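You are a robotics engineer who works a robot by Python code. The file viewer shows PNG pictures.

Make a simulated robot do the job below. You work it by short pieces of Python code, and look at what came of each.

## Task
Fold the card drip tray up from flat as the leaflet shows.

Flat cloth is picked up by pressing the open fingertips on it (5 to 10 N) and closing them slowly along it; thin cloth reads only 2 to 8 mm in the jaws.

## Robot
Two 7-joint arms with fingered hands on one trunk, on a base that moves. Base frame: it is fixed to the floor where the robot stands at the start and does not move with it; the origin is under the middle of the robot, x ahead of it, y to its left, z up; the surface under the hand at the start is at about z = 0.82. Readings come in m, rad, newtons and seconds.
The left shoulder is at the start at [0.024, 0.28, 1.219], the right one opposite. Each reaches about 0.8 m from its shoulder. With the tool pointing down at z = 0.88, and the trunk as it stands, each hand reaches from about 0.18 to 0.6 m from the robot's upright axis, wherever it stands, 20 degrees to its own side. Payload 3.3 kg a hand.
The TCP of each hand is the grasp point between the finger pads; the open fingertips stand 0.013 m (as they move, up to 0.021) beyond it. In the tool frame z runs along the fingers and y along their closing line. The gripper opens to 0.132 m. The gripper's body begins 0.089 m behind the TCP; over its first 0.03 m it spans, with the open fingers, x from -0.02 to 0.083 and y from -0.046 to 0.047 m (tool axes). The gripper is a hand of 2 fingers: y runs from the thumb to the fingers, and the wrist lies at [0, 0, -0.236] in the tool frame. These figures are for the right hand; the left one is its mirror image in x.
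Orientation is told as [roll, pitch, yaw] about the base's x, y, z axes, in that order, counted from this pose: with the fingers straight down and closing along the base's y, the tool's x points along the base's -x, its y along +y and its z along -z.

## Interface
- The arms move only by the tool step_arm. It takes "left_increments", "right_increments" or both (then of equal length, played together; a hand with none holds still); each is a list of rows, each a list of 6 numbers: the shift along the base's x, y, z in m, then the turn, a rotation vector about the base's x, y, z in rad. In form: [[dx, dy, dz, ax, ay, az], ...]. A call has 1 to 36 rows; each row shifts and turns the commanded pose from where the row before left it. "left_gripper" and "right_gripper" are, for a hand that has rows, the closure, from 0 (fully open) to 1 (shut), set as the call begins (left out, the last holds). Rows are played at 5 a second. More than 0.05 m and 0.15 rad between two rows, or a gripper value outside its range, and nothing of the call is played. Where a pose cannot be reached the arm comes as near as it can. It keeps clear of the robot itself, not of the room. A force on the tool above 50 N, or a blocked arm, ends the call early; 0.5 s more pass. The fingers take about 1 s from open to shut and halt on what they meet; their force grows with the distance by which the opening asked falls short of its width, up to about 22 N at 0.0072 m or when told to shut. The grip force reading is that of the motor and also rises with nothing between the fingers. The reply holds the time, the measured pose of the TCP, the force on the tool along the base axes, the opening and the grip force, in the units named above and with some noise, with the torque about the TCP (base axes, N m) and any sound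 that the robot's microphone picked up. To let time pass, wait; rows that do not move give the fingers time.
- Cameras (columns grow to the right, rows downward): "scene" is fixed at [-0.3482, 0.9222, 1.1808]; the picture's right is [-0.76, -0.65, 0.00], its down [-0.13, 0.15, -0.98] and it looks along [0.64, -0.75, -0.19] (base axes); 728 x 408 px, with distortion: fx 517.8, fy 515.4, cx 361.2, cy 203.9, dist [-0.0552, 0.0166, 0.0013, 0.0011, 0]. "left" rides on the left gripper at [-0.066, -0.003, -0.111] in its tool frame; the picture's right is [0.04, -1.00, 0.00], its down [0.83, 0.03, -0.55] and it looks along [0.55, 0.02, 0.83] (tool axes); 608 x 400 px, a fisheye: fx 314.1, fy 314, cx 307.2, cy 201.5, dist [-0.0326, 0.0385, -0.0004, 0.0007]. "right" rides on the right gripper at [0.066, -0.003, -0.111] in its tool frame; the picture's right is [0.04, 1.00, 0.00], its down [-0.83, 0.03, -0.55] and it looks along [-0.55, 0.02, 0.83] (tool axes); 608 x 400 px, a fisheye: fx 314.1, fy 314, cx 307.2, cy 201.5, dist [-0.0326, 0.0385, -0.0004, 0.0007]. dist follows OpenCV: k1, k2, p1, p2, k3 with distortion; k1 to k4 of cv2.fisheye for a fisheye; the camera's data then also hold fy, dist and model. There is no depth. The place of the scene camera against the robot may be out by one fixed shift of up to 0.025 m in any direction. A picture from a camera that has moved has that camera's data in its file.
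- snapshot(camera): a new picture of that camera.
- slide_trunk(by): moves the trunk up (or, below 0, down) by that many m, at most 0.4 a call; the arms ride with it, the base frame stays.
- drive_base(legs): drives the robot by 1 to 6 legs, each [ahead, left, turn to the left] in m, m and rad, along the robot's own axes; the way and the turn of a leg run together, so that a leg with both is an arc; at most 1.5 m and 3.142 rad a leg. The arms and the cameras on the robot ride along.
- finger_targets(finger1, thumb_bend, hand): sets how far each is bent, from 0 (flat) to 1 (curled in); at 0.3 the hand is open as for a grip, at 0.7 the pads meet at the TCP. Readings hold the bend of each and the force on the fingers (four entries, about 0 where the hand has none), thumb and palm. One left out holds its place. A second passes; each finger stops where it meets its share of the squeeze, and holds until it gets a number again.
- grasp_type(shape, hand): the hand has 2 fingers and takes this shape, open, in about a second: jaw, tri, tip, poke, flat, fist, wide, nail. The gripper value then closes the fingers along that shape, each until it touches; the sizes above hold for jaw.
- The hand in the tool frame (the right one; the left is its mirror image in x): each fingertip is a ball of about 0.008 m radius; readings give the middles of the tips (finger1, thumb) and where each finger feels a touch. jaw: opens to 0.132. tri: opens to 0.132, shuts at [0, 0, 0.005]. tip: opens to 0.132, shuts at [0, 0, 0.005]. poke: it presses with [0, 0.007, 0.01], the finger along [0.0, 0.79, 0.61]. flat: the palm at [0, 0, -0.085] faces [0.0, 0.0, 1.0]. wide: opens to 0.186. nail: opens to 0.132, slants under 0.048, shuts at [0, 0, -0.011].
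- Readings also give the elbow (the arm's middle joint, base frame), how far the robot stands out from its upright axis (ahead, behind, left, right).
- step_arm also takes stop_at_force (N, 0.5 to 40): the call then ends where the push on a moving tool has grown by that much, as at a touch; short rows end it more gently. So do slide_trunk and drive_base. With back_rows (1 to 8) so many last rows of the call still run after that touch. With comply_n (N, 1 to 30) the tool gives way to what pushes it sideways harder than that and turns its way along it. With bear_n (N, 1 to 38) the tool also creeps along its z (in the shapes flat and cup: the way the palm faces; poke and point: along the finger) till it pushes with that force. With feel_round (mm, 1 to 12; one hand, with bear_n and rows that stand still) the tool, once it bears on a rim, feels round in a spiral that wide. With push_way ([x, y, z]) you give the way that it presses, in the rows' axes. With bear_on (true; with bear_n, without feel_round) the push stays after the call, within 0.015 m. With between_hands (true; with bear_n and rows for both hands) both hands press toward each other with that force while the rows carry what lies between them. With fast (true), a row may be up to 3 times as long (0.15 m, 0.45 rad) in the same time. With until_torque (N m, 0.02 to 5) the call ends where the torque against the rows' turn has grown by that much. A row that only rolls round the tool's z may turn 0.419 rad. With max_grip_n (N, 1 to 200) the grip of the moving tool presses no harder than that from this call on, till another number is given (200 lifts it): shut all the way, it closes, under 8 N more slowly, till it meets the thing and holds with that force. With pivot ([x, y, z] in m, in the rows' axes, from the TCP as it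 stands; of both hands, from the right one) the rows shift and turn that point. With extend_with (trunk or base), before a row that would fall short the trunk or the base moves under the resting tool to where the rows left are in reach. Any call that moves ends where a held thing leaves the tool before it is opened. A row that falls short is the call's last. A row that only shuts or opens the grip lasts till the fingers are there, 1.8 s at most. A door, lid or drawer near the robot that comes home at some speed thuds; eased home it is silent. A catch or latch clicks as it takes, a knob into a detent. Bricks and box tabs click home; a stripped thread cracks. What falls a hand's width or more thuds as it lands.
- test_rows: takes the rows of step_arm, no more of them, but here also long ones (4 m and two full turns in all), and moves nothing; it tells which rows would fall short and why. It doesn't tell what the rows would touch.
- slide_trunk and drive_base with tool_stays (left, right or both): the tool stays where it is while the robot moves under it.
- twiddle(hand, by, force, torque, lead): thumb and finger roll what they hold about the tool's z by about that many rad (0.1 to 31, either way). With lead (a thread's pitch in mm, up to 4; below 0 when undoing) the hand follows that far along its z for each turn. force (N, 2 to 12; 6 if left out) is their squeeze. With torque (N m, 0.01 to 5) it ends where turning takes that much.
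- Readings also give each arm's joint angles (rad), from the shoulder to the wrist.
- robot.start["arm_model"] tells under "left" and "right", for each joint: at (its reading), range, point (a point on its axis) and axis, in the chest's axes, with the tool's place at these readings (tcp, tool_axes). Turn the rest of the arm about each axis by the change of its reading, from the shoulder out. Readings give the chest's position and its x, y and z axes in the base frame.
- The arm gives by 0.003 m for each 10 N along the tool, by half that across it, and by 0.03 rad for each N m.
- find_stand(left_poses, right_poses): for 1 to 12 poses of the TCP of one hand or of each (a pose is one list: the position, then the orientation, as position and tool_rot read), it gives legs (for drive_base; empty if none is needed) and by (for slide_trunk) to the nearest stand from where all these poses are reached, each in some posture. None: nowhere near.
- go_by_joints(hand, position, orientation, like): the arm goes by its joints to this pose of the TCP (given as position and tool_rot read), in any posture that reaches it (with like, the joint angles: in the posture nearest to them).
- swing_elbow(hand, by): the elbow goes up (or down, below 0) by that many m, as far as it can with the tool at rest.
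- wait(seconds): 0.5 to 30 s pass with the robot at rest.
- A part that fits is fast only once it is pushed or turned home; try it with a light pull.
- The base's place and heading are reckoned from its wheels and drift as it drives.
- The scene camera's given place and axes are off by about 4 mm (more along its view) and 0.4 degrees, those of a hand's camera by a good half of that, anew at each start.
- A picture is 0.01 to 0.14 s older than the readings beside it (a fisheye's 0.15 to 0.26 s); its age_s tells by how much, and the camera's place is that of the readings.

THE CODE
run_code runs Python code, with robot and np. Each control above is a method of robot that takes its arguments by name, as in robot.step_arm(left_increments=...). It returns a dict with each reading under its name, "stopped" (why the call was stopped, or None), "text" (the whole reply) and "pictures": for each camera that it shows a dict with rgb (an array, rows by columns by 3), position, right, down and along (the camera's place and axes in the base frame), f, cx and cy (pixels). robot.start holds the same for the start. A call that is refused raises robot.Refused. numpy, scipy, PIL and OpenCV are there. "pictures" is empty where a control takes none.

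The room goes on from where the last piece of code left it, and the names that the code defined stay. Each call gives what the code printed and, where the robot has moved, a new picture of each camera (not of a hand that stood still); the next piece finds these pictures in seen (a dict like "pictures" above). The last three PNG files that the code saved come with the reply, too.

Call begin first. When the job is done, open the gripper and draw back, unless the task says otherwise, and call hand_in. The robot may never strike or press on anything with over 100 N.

Request:
begin()

```text
The code runs in /workdir/runs/start0.
t: 0.0
left_position: [0.4383, 0.2119, 1.0866]
left_tool_rot: [-0.002, -0.002, 0.001]
left_wrist_force: [-0.5, 0.4, -0.3]
left_moment: [0.0, -0.05, 0.02]
left_opening: 0.1319
left_finger_force: 0.1
left_shape: jaw
left_bend: [0.3, 0.3]
left_finger forces: [0.0, 0.0, 0.0, 0.1, 0.0, 0.1]
left_fingertips: [[-0.0003, 0.0739, 0.0042], [-0.0007, -0.0751, 0.0053]]
left_joint angles: [2.272, 0.264, -2.089, 1.41, -1.382, 0.691, -2.103]
left_elbow: [0.26, 0.332, 1.3916]
right_position: [0.3828, -0.1457, 1.0382]
right_tool_rot: [-0.002, 0.002, 0.001]
right_wrist_force: [-0.9, 0.3, 0.5]
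right_moment: [-0.01, -0.03, 0.03]
right_opening: 0.132
right_finger_force: 0.0
right_shape: jaw
right_bend: [0.3, 0.3]
right_finger forces: [0.0, 0.0, 0.0, 0.0, 0.0, 0.0]
right_fingertips: [[0.0, 0.0734, 0.0047], [0.0001, -0.0741, 0.0053]]
right_joint angles: [2.15, 0.257, -1.871, 1.728, -1.339, 0.506, 1.45]
right_elbow: [0.2752, -0.3281, 1.3661]
trunk travel left (down, up): [-0.5, 0.261]
robot x, y, heading: [-0.0004, 0.0005, -0.0]
stands out: [0.53, 0.28, 0.406, 0.388]
chest position: [0.0097, 0.0006, 1.2177]
chest axes: [[0.9997, 0.0, -0.0238], [0.0, 1.0, -0.0002], [0.0238, 0.0002, 0.9997]]
at 0 s; pictures: scene, right, left
```

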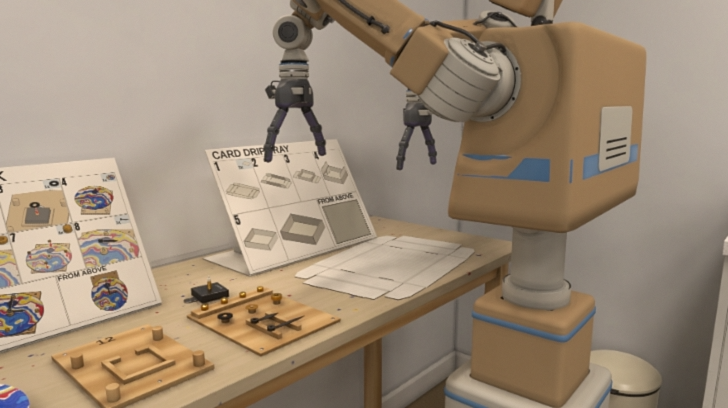

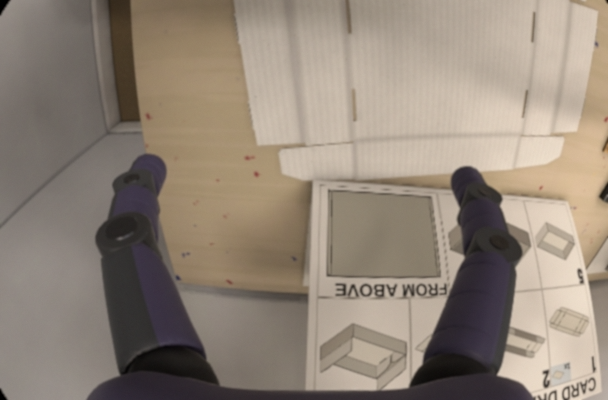

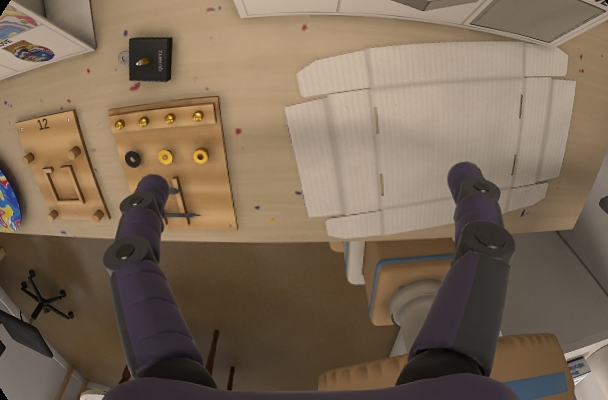

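```python
import numpy as np, cv2
from PIL import Image
st=robot.start
print(st.keys())
for k,v in st['pictures'].items():
    print(k,{a:b for a,b in v.items() if a!='rgb'})
print(st['arm_model'])
im=st['pictures']['scene']['rgb']
Image.fromarray(im[130:310,190:490]).resize((1500,900),Image.LANCZOS).save('a.png')
im=st['pictures']['right']['rgb']
Image.fromarray(im[::-1,::-1]).resize((1520,1000),Image.LANCZOS).save('b.png')
im=st['pictures']['left']['rgb']
Image.fromarray(im).resize((1520,1000),Image.LANCZOS).save('c.png')
```

```text
dict_keys(['stopped', 'text', 't', 'left_position', 'left_tool_rot', 'left_wrist_force', 'left_moment', 'left_opening', 'left_finger_force', 'left_shape', 'left_bend', 'left_finger forces', 'left_fingertips', 'left_joint angles', 'left_elbow', 'right_position', 'right_tool_rot', 'right_wrist_force', 'right_moment', 'right_opening', 'right_finger_force', 'right_shape', 'right_bend', 'right_finger forces', 'right_fingertips', 'right_joint angles', 'right_elbow', 'trunk travel left (down, up)', 'robot x, y, heading', 'stands out', 'chest position', 'chest axes', 'pictures', 'arm_model'])
scene {'position': array([-0.3482,  0.9222,  1.1808]), 'right': array([-0.762 , -0.6476,  0.    ]), 'down': array([-0.1262,  0.1485, -0.9808]), 'along': array([ 0.6352, -0.7474, -0.1948]), 'f': 517.8, 'cx': 361.2, 'cy': 203.9, 'fy': 515.4, 'dist': array([-0.0552,  0.0166,  0.0013,  0.0011,  0.    ]), 'model': 'radial', 'age_s': 0.03}
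right {'position': array([ 0.3174, -0.1479,  1.1499]), 'right': array([-0.0401,  0.9992, -0.001 ]), 'down': array([0.833 , 0.0339, 0.5522]), 'along': array([ 0.5518,  0.0212, -0.8337]), 'f': 314.1, 'cx': 307.2, 'cy': 201.5, 'fy': 314.0, 'dist': array([-0.0326,  0.0385, -0.0004,  0.0007]), 'model': 'fisheye', 'age_s': 0.183}
left {'position': array([0.5035, 0.2077, 1.1972]), 'right': array([-4.150e-02, -9.992e-01,  5.000e-04]), 'down': array([-0.8324,  0.0349,  0.5531]), 'along': array([-0.5526,  0.0225, -0.8332]), 'f': 314.1, 'cx': 307.2, 'cy': 201.5, 'fy': 314.0, 'dist': array([-0.0326,  0.0385, -0.0004,  0.0007]), 'model': 'fisheye', 'age_s': 0.185}
{'left': {'at': [2.27294, 0.26407, -2.08933, 1.41005, -1.38265, 0.69167, -2.10347], 'range': [[-1.15192, 2.96706], [-0.40143, 2.56563], [-2.56563, 2.56563], [0.03491, 2.51327], [-1.46608, 1.46608], [-2.00713, 2.00713], [-3.00197, 3.00197]], 'point': [[0.015, 0.2139, 0.0009], [0.015, 0.28, 0.0009], [0.0791, 0.3028, 0.0557], [0.2428, 0.3322, 0.1769], [0.381, 0.1877, 0.1703], [0.4213, 0.2106, 0.1168], [0.4228, 0.2106, 0.0618]], 'axis': [[0.0, -1.0, -0.0002], [-0.649, -0.0001, 0.7608], [-0.7345, -0.2609, -0.6265], [0.4652, 0.4786, -0.7447], [-0.6459, -0.3917, -0.6553], [-0.5077, 0.8614, -0.0146], [-0.0272, 0.0009, 0.9996]], 'slides': [False, False, False, False, False, False, False], 'tcp': [0.4278, 0.2104, -0.1194], 'tool_axes': [[-0.9996, 0.0, -0.0272], [0.0, 1.0, -0.0009], [0.0272, -0.0009, -0.9996]]}, 'right': {'at': [2.15042, 0.25604, -1.87187, 1.72823, -1.33779, 0.50702, 1.45002], 'range': [[-1.15192, 2.96706], [-0.40143, 2.56563], [-2.56563, 2.56563], [0.03491, 2.51327], [-1.46608, 1.46608], [-2.00713, 2.00713], [-3.00197, 3.00197]], 'point': [[0.015, -0.2144, 0.0009], [0.015, -0.2804, 0.0008], [0.0855, -0.3026, 0.0474],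 [0.2604, -0.328, 0.1528], [0.3309, -0.1425, 0.1284], [0.3667, -0.1466, 0.0675], [0.3682, -0.1467, 0.0125]], 'axis': [[0.0, -1.0, -0.0002], [0.5511, 0.0001, -0.8345], [0.8073, -0.2533, 0.5331], [-0.4636, 0.2867, 0.8383], [0.8545, -0.1053, 0.5086], [0.1207, 0.9927, 0.0026], [0.0267, -0.0006, -0.9996]], 'slides': [False, False, False, False, False, False, False], 'tcp': [0.373, -0.1468, -0.1688], 'tool_axes': [[-0.9996, 0.0003, -0.0267], [0.0003, 1.0, -0.0006], [0.0267, -0.0006, -0.9996]]}}
at 0 s; pictures: a.png, b.png, c.png
```

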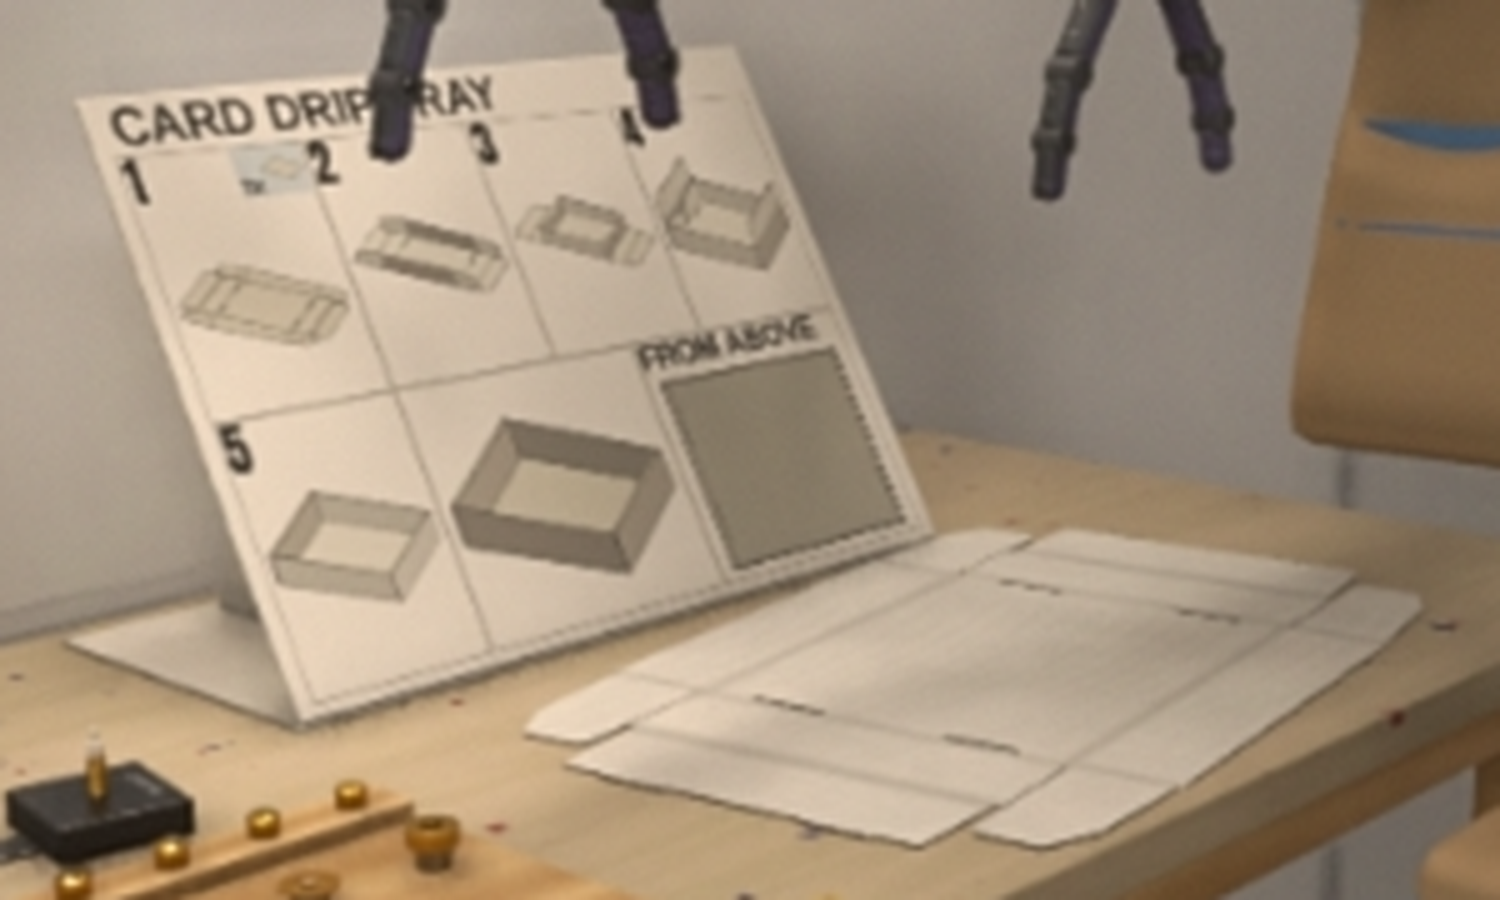

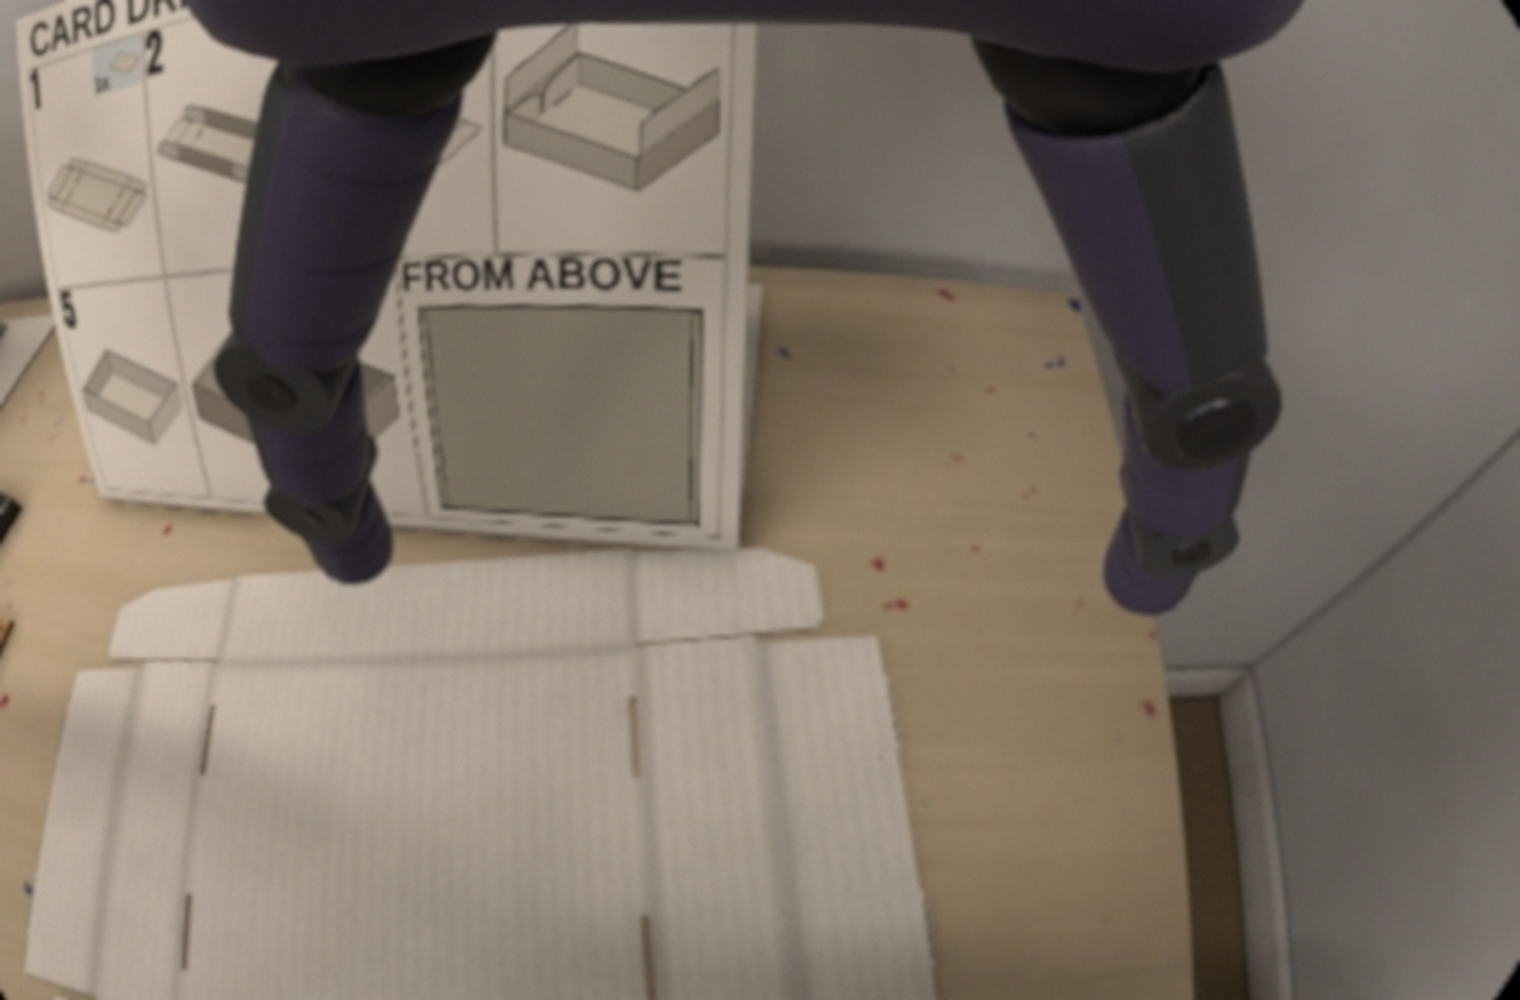

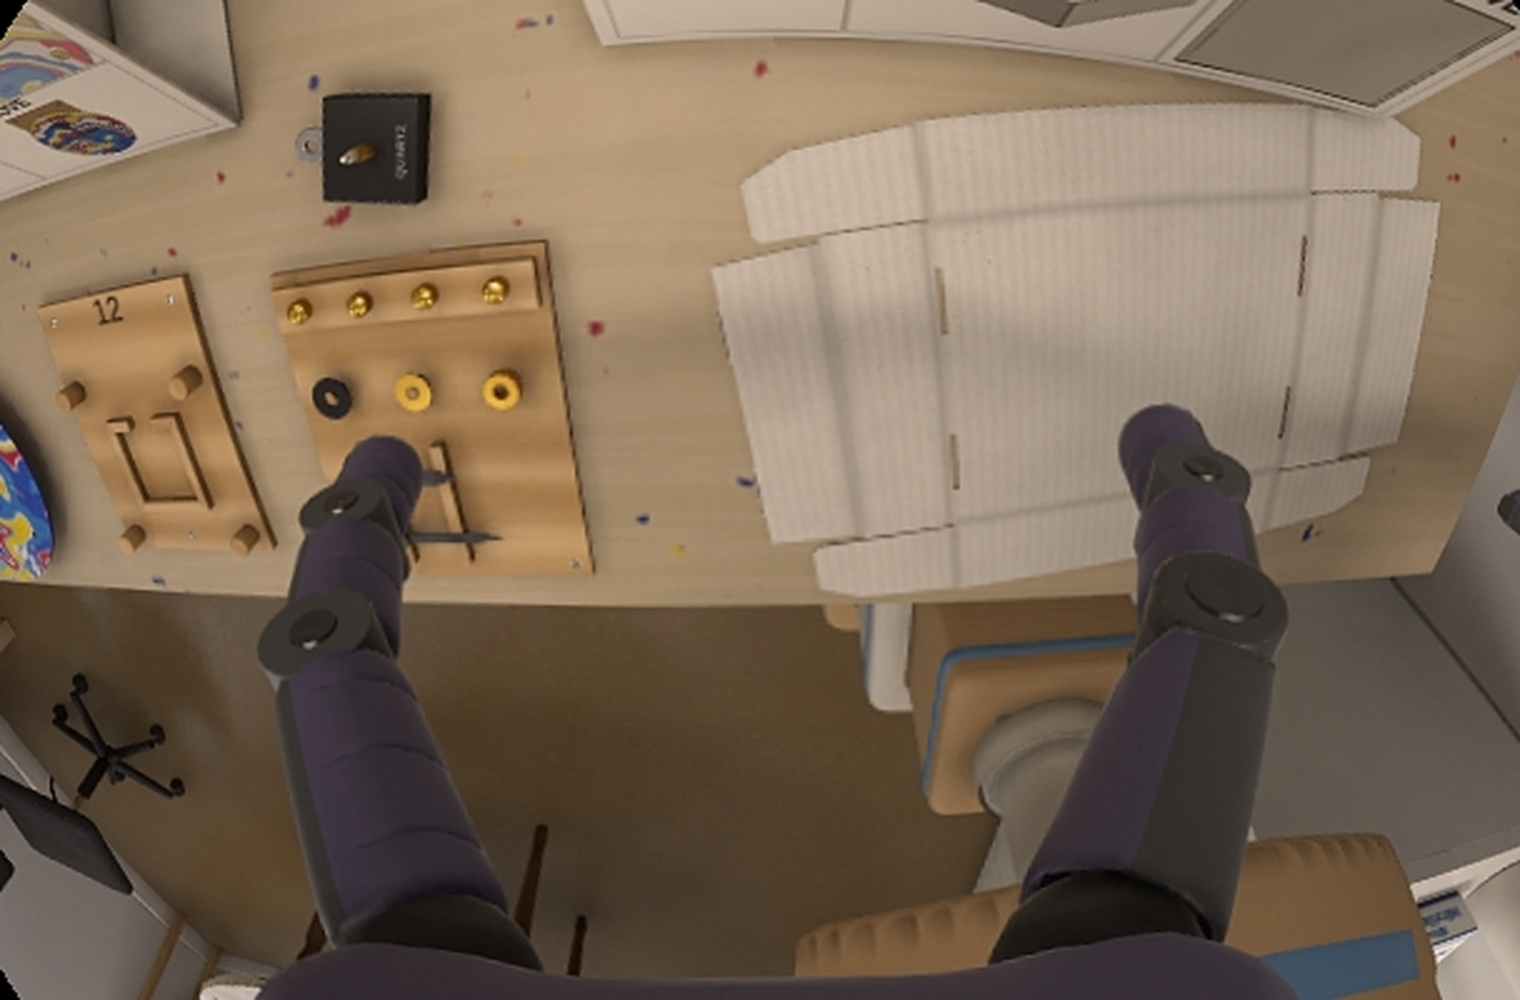

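```python
from scipy.spatial.transform import Rotation as Rot
import time
def proj(c,P):
    P=np.asarray(P,float); sh=P.shape[:-1]; P=P.reshape(-1,3)
    d=P-c['position']
    X=d@c['right'];Y=d@c['down'];Z=d@c['along']
    k=c['dist']
    if c['model']=='fisheye':
        r=np.hypot(X,Y); th=np.arctan2(r,Z)
        td=th*(1+k[0]*th**2+k[1]*th**4+k[2]*th**6+k[3]*th**8)
        s=td/np.maximum(r,1e-12)
        u=c['f']*X*s+c['cx']; v=c['fy']*Y*s+c['cy']
    else:
        x=X/Z;y=Y/Z;r2=x*x+y*y
        rad=1+k[0]*r2+k[1]*r2**2+k[4]*r2**3
        xd=x*rad+2*k[2]*x*y+k[3]*(r2+2*x*x); yd=y*rad+k[2]*(r2+2*y*y)+2*k[3]*x*y
        u=c['f']*xd+c['cx']; v=c['fy']*yd+c['cy']
    return np.stack([u,v],-1).reshape(sh+(2,))
def ray(c,uv):
    u,v=uv; k=c['dist']
    x=(u-c['cx'])/c['f']; y=(v-c['cy'])/c['fy']
    if c['model']=='fisheye':
        td=np.hypot(x,y); th=td
        for _ in range(30):
            th=td/(1+k[0]*th**2+k[1]*th**4+k[2]*th**6+k[3]*th**8)
        s=np.sin(th)/max(td,1e-12)
        d=np.array([x*s,y*s,np.cos(th)])
    else:
        K=np.array([[c['f'],0,c['cx']],[0,c['fy'],c['cy']],[0,0,1]])
        p=cv2.undistortPoints(np.array([[[u,v]]],float),K,np.array(k))[0,0]
        d=np.array([p[0],p[1],1.]);d/=np.linalg.norm(d)
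    return d[0]*c['right']+d[1]*c['down']+d[2]*c['along']
def bp(c,uv,z):
    d=ray(c,uv); t=(z-c['position'][2])/d[2]; return c['position']+t*d
def tri(obs):
    A=np.zeros((3,3));b=np.zeros(3)
    for c,uv in obs:
        d=ray(c,uv);M=np.eye(3)-np.outer(d,d);A+=M;b+=M@c['position']
    p=np.linalg.solve(A,b)
    return p,[np.round(proj(c,p)-np.array(uv),1) for c,uv in obs]
def topview(c,z,x0=0.2,x1=0.6,y0=-0.28,y1=0.24,s=2500,name='top.png',grid=0.05):
    xs=np.arange(x1,x0,-1/s); ys=np.arange(y1,y0,-1/s)
    X,Y=np.meshgrid(xs,ys,indexing='ij')
    uv=proj(c,np.stack([X,Y,np.full_like(X,z)],-1)).astype(np.float32)
    im=cv2.remap(c['rgb'],uv[...,0],uv[...,1],cv2.INTER_CUBIC)
    im=np.ascontiguousarray(im)
    if grid:
        for gx in np.arange(np.ceil(x0/grid)*grid,x1,grid):
            r=int(round((x1-gx)*s))
            cv2.putText(im,'%.2f'%gx,(2,r),0,0.5,(255,0,0),1)
            for gy in np.arange(np.ceil(y0/grid)*grid,y1,grid):
                cc=int(round((y1-gy)*s))
                cv2.drawMarker(im,(cc,r),(255,0,0),cv2.MARKER_CROSS,8,1)
        for gy in np.arange(np.ceil(y0/grid)*grid,y1,grid):
            cc=int(round((y1-gy)*s)); cv2.putText(im,'%.2f'%gy,(cc-15,14),0,0.5,(255,0,0),1)
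    if name: Image.fromarray(im).save(name)
    return im
topview(st['pictures']['left'],0.82,name='a.png')
topview(st['pictures']['right'],0.82,name='b.png')
topview(st['pictures']['scene'],0.82,name='c.png')
```

```text
at 0 s; pictures: a.png, b.png, c.png
```

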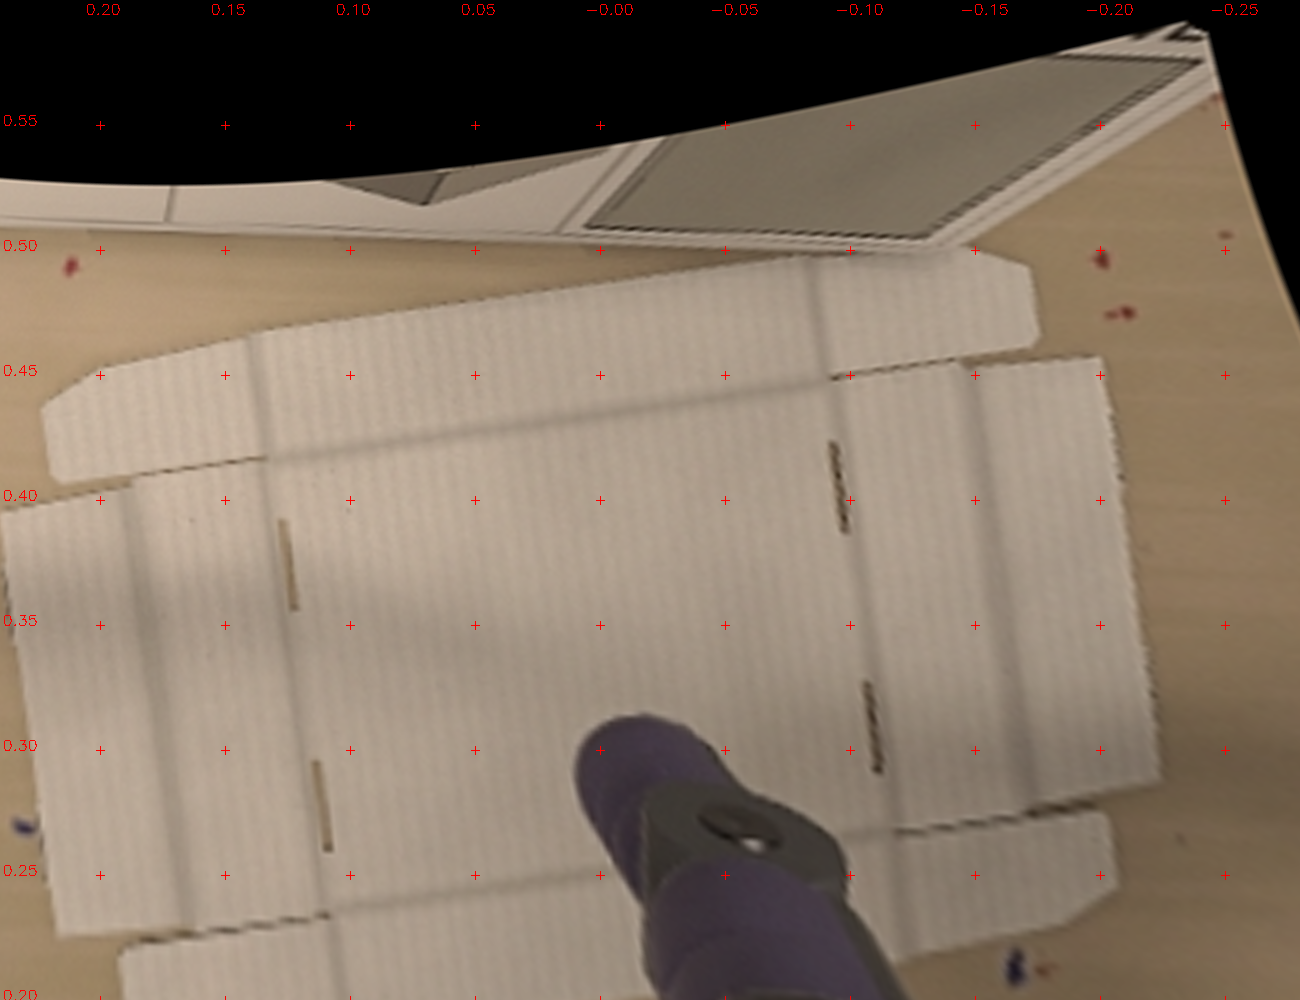

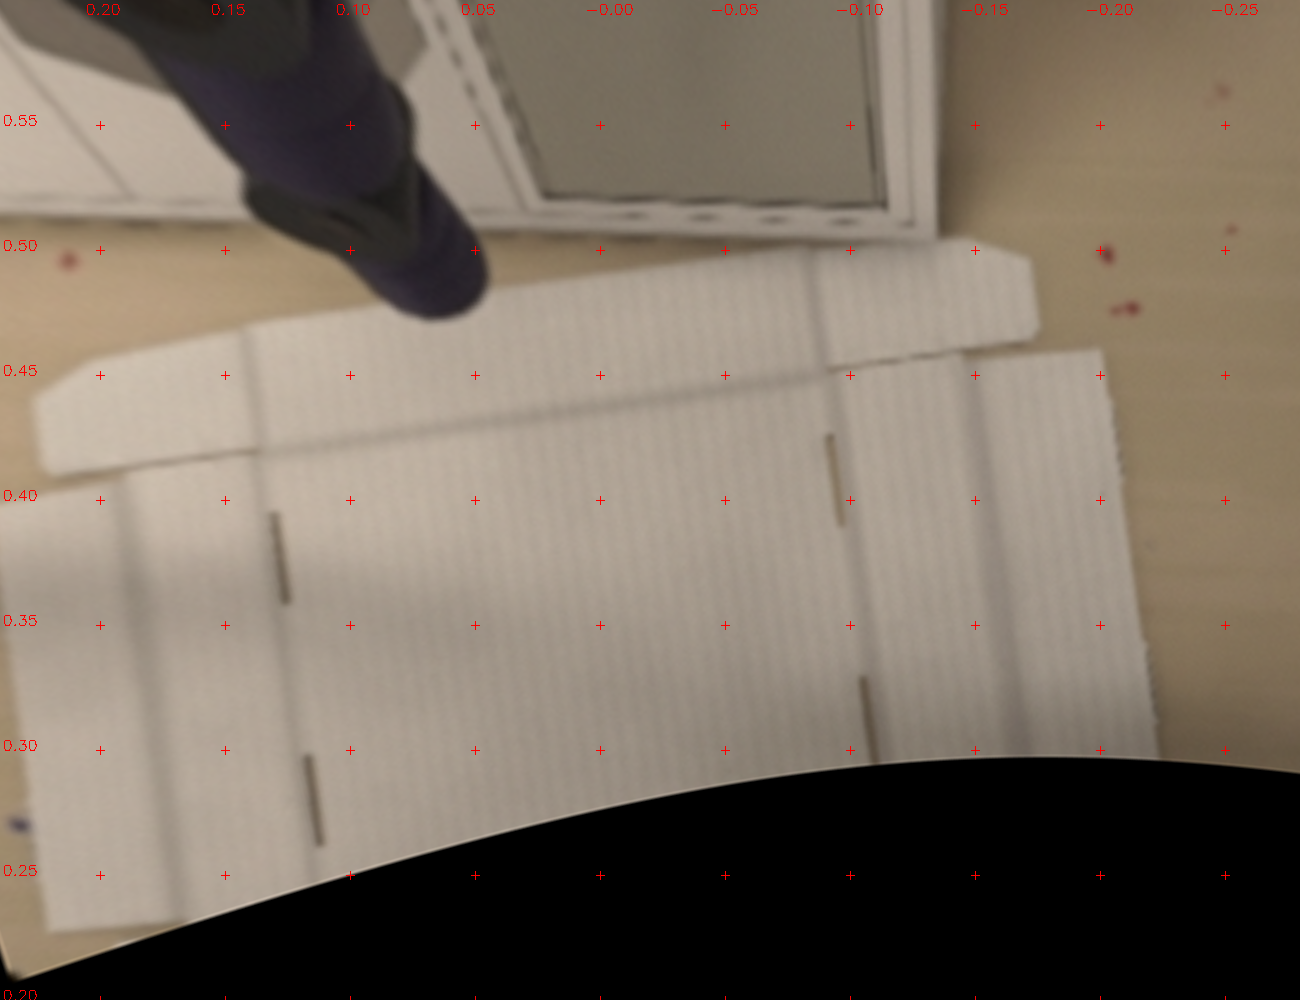

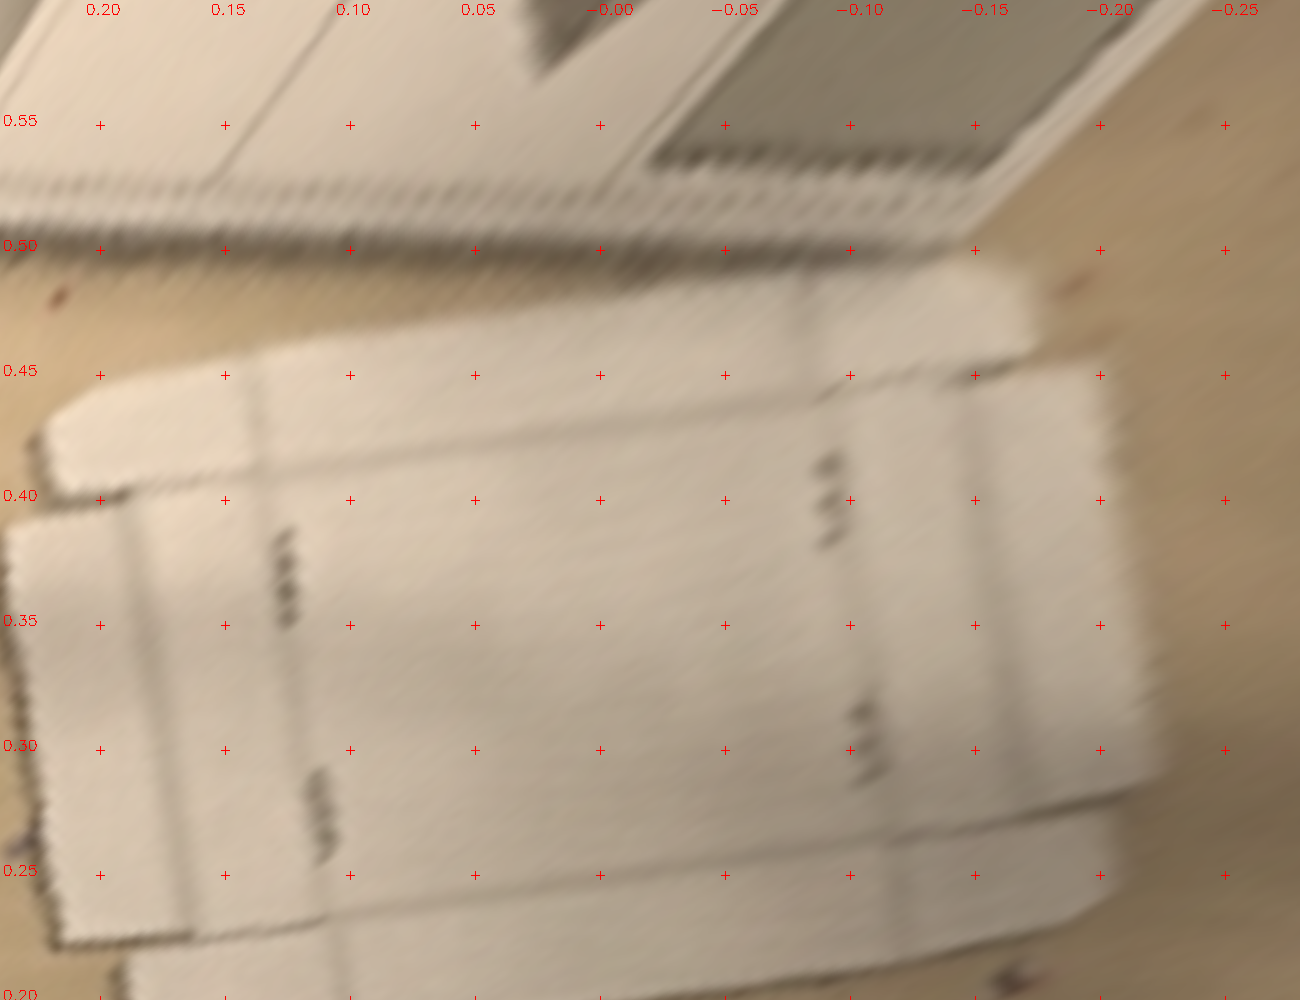

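```python
R0=np.diag([-1.,1,-1])
def RM(rpy): return Rot.from_euler('xyz',rpy).as_matrix()@R0
def RPY(R): return Rot.from_matrix(R@R0.T).as_euler('xyz')
S=dict(st)
def upd(r):
    global S
    for k,v in r.items():
        if k!='pictures': S[k]=v
    return r
def pose(h): return np.array(S[h+'_position']),RM(S[h+'_tool_rot'])
def rows_between(p0,Ra,p1,Rb,n=None,step=0.03,astep=0.12):
    dp=np.array(p1)-np.array(p0); rv=Rot.from_matrix(Rb@Ra.T).as_rotvec()
    if n is None: n=max(1,int(np.ceil(max(np.linalg.norm(dp)/step,np.linalg.norm(rv)/astep))))
    return [list(np.r_[dp/n,rv/n]) for _ in range(n)]
def show(r=None,hs=('left','right')):
    if r is not None: print('stopped:',r.get('stopped'),'t',r.get('t'))
    for h in hs:
        print(h,'p',np.round(S[h+'_position'],4),'rot',np.round(S[h+'_tool_rot'],3),'F',S[h+'_wrist_force'],'M',S[h+'_moment'],'open',S[h+'_opening'],'ff',S[h+'_finger forces'])
def move(h,p=None,R=None,grip=None,step=0.03,astep=0.12,n=None,hold=0,**kw):
    p0,Ra=pose(h)
    if p is None:p=p0
    if R is None:R=Ra
    R=np.array(R)
    if R.shape==(3,): R=RM(R)
    rows=rows_between(p0,Ra,p,R,n,step,astep)+[[0]*6]*hold
    r=None
    for i in range(0,len(rows),36):
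        a={h+'_increments':rows[i:i+36]}
        if grip is not None:a[h+'_gripper']=grip
        r=upd(robot.step_arm(**a,**kw))
        if r['stopped']:break
    return r
print(robot.test_rows(right_increments=rows_between(*pose('right'),[0.42,0.03,1.03],RM([0,-0.25,0])))['text'])
print(robot.test_rows(left_increments=rows_between(*pose('left'),[0.38,0.30,1.08],RM([0,0,0])))['text'])
```

```text
right hand would fall short: row 6 (row 6: the arm would meet the robot's body; short by 0.028 m and 0.035 rad; no clear posture reaches the last pose from here; it does with the base 0.071 m ahead and 0.071 to the left; it does with the tool turned by [0.175, 0.192, 0.052] rad about the base axes; with extend_with the robot looks for a place from which the rows are in reach)
right fingertips at the last pose, as now bent (base frame): [[0.419, 0.103, 1.026], [0.419, -0.045, 1.026]]
every row is in reach
left fingertips at the last pose, as now bent (base frame): [[0.378, 0.373, 1.076], [0.378, 0.224, 1.076]]
at 0 s; pictures: scene
```

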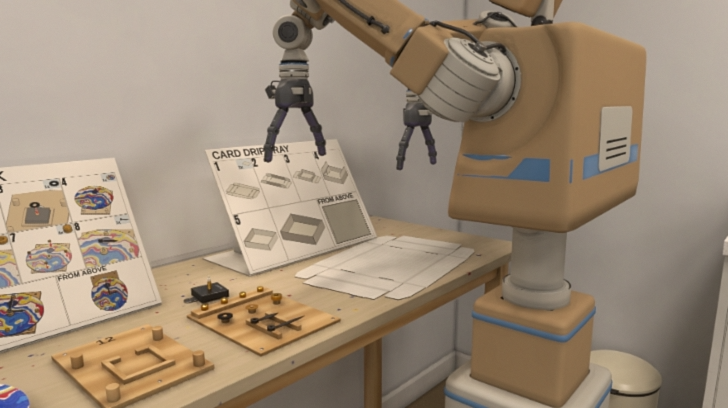

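```python
r=move('left',[0.40,0.32,1.08]); show(r)
for p,rp in [([0.42,0.03,1.03],[0,-0.25,0]),([0.44,0.0,1.03],[0,-0.2,0.2]),([0.44,0.02,1.0],[0,-0.3,0.1]),([0.45,0.03,1.03],[0,0,0])]:
    print(p,rp,robot.test_rows(right_increments=rows_between(*pose('right'),p,RM(rp)))['text'])
```

```text
stopped: None t 1.9
left p [0.3976 0.3188 1.0813] rot [-0.002  0.     0.001] F [0.6, -0.3, 0.1] M [0.02, -0.02, -0.03] open 0.1319 ff [0.0, 0.0, 0.1, 0.0, 0.0, 0.0]
right p [ 0.3819 -0.1453  1.0381] rot [-0.002  0.002  0.001] F [0.1, 0.0, 0.3] M [-0.03, 0.01, 0.0] open 0.132 ff [0.0, 0.0, 0.0, 0.0, 0.0, 0.1]
[0.42, 0.03, 1.03] [0, -0.25, 0] right hand would fall short: row 6 (row 6: the arm would meet the robot's body; short by 0.027 m and 0.035 rad; no clear posture reaches the last pose from here; it does with the base 0.071 m ahead and 0.071 to the left; it does with the tool turned by [0.175, 0.192, 0.052] rad about the base axes; with extend_with the robot looks for a place from which the rows are in reach)
right fingertips at the last pose, as now bent (base frame): [[0.42, 0.103, 1.027], [0.42, -0.045, 1.027]]
[0.44, 0.0, 1.03] [0, -0.2, 0.2] every row is in reach
right fingertips at the last pose, as now bent (base frame): [[0.425, 0.071, 1.027], [0.455, -0.074, 1.027]]
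[0.44, 0.02, 1.0] [0, -0.3, 0.1] every row is in reach
right fingertips at the last pose, as now bent (base frame): [[0.433, 0.093, 0.996], [0.448, -0.055, 0.996]]
[0.45, 0.03, 1.03] [0, 0, 0] right hand would fall short: row 5, 6, 7 (row 5: the arm would meet the robot's body; short by 0.008 m and 0.0 rad; no clear posture reaches the last pose from here; it does with the base 0.071 m ahead and 0.071 to the left; it does with the tool turned by [0.262, 0.0, 0.0] rad about the base axes; with extend_with the robot looks for a place from which the rows are in reach)
right fingertips at the last pose, as now bent (base frame): [[0.449, 0.102, 1.026], [0.449, -0.046, 1.026]]
at 2 s; pictures: scene, left
```

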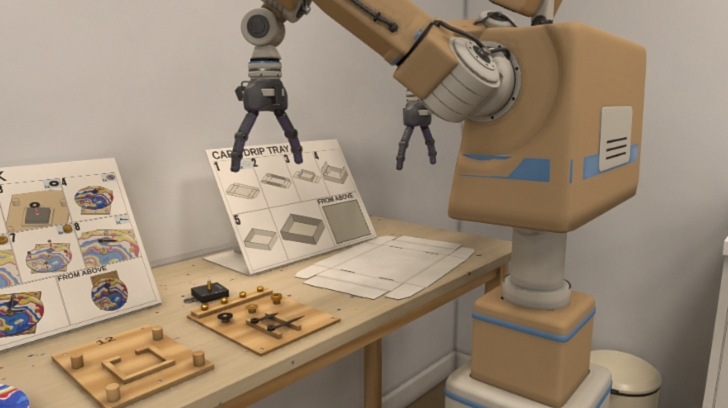

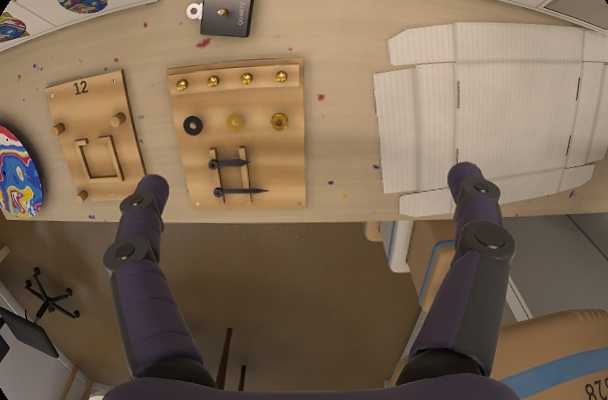

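```python
r=move('right',[0.44,0.02,1.0],[0,-0.3,0.1],hold=2); show(r)
c=robot.snapshot(camera='right')['pictures']['right']
Image.fromarray(c['rgb'][::-1,::-1]).resize((1520,1000),Image.LANCZOS).save('a.png')
```

```text
stopped: None t 4.8
left p [0.3978 0.319  1.0816] rot [-0.002  0.     0.001] F [0.1, 1.0, 0.6] M [-0.05, -0.01, 0.0] open 0.1319 ff [0.1, 0.0, 0.0, 0.1, 0.0, 0.0]
right p [0.4402 0.0184 1.0012] rot [ 0.002 -0.301  0.101] F [1.1, -0.2, -0.7] M [-0.03, 0.0, 0.01] open 0.132 ff [0.0, 0.0, 0.0, 0.1, 0.0, 0.0]
at 5 s; pictures: scene, right, a.png
```

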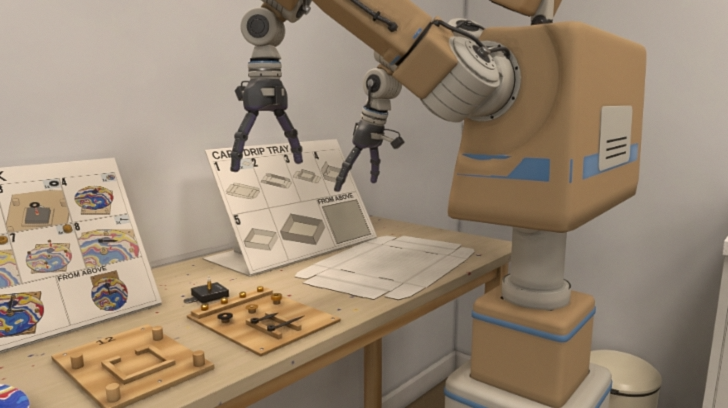

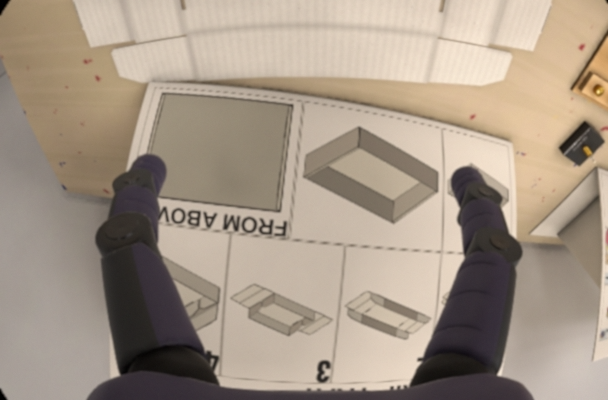

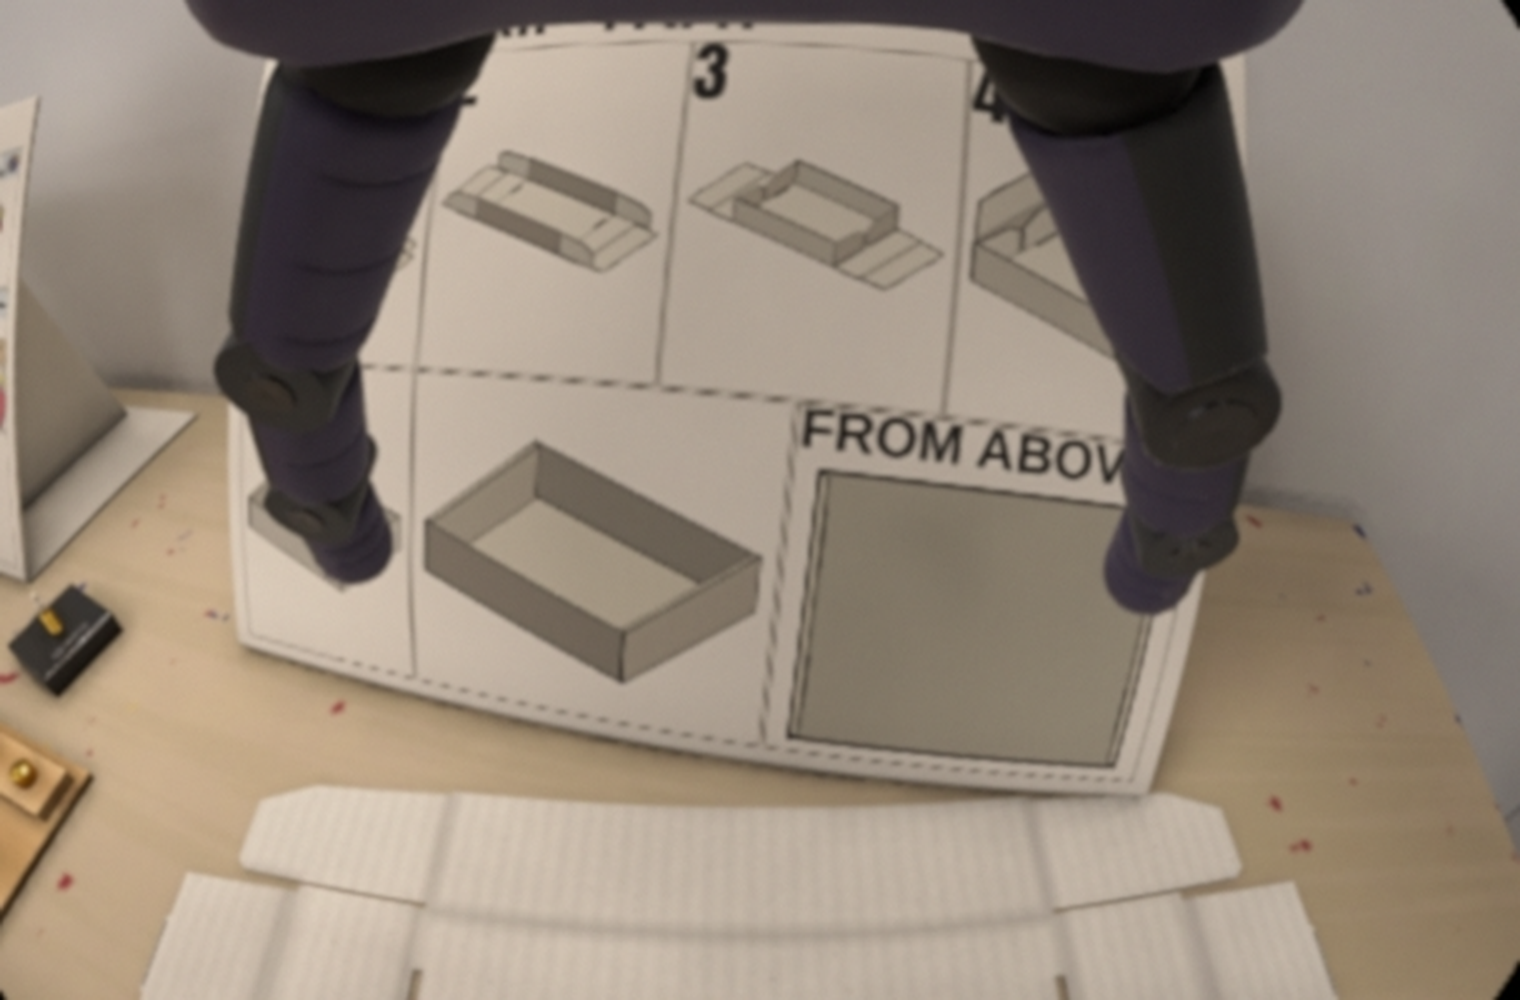

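```python
r=move('right',[0.38,-0.15,1.03],[0,0,0]); 
r=upd(robot.grasp_type(shape='nail',hand='left')); print(r['text'])
ims=[]
for g in [0,0.3,0.5,0.6,0.65,0.7,0.8,0.9,1.0]:
    r=upd(robot.step_arm(left_increments=[[0]*6]*3,left_gripper=g))
    print(g,S['left_opening'],S['left_bend'],S['left_fingertips'])
    ims.append(r['pictures']['left']['rgb'] if 'left' in r['pictures'] else robot.snapshot(camera='left')['pictures']['left']['rgb'])
Image.fromarray(np.vstack([np.hstack(ims[i*3:i*3+3]) for i in range(3)])).save('a.png')
```

```text
t: 7.6
left_position: [0.3979, 0.3184, 1.082]
left_tool_rot: [-0.002, 0.0, 0.001]
left_wrist_force: [-0.3, -0.9, -0.6]
left_moment: [-0.01, 0.03, 0.01]
left_opening: 0.1319
left_finger_force: 0.0
left_shape: nail
left_bend: [0.3, 0.3]
left_finger forces: [0.0, 0.0, 0.1, 0.0, 0.0, 0.0]
left_fingertips: [[-0.0003, 0.0739, 0.0042], [-0.0007, -0.0751, 0.0053]]
left_joint angles: [2.44, 0.586, -2.262, 1.719, -1.325, 0.648, -2.171]
left_elbow: [0.2053, 0.4209, 1.3983]
right_position: [0.3797, -0.1507, 1.0293]
right_tool_rot: [-0.002, 0.0, -0.001]
right_wrist_force: [0.1, 0.0, 0.1]
right_moment: [0.01, 0.01, 0.04]
right_opening: 0.132
right_finger_force: 0.2
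right_shape: jaw
right_bend: [0.3, 0.3]
right_finger forces: [0.1, 0.0, 0.0, 0.0, 0.1, 0.0]
right_fingertips: [[0.0, 0.0734, 0.0047], [0.0001, -0.0741, 0.0053]]
right_joint angles: [2.197, 0.26, -1.97, 1.784, -1.222, 0.518, 1.497]
right_elbow: [0.2664, -0.3342, 1.3723]
trunk travel left (down, up): [-0.5, 0.261]
robot x, y, heading: [-0.0004, 0.0005, -0.0]
stands out: [0.488, 0.28, 0.5, 0.39]
chest position: [0.0083, 0.001, 1.2189]
chest axes: [[0.9997, 0.0, -0.0235], [0.0, 1.0, -0.0007], [0.0235, 0.0007, 0.9997]]
0 0.1319 [0.3, 0.3] [[-0.0003, 0.0739, 0.0042], [-0.0007, -0.0751, 0.0053]]
0.3 0.088 [0.43, 0.43] [[0.0008, 0.0535, 0.0048], [-0.0005, -0.054, 0.0048]]
0.5 0.0665 [0.51, 0.45] [[-0.0008, 0.0413, 0.0016], [-0.0006, -0.0417, 0.0018]]
0.6 0.0534 [0.57, 0.4] [[0.0007, 0.034, -0.0079], [0.0001, -0.0346, -0.0078]]
0.65 0.0474 [0.6, 0.41] [[-0.0005, 0.0305, -0.0105], [-0.0003, -0.0314, -0.0113]]
0.7 0.0384 [0.62, 0.46] [[-0.0001, 0.0274, -0.0106], [-0.0005, -0.0282, -0.0121]]
0.8 0.0258 [0.68, 0.51] [[0.0001, 0.0214, -0.0113], [-0.0003, -0.0221, -0.0105]]
0.9 0.0115 [0.72, 0.56] [[-0.0001, 0.014, -0.0123], [0.0, -0.0143, -0.0113]]
1.0 0.0002 [0.76, 0.86] [[-0.0005, 0.0053, -0.0112], [-0.0001, -0.0064, -0.0124]]
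at 19 s; pictures: scene, right, left, a.png
```

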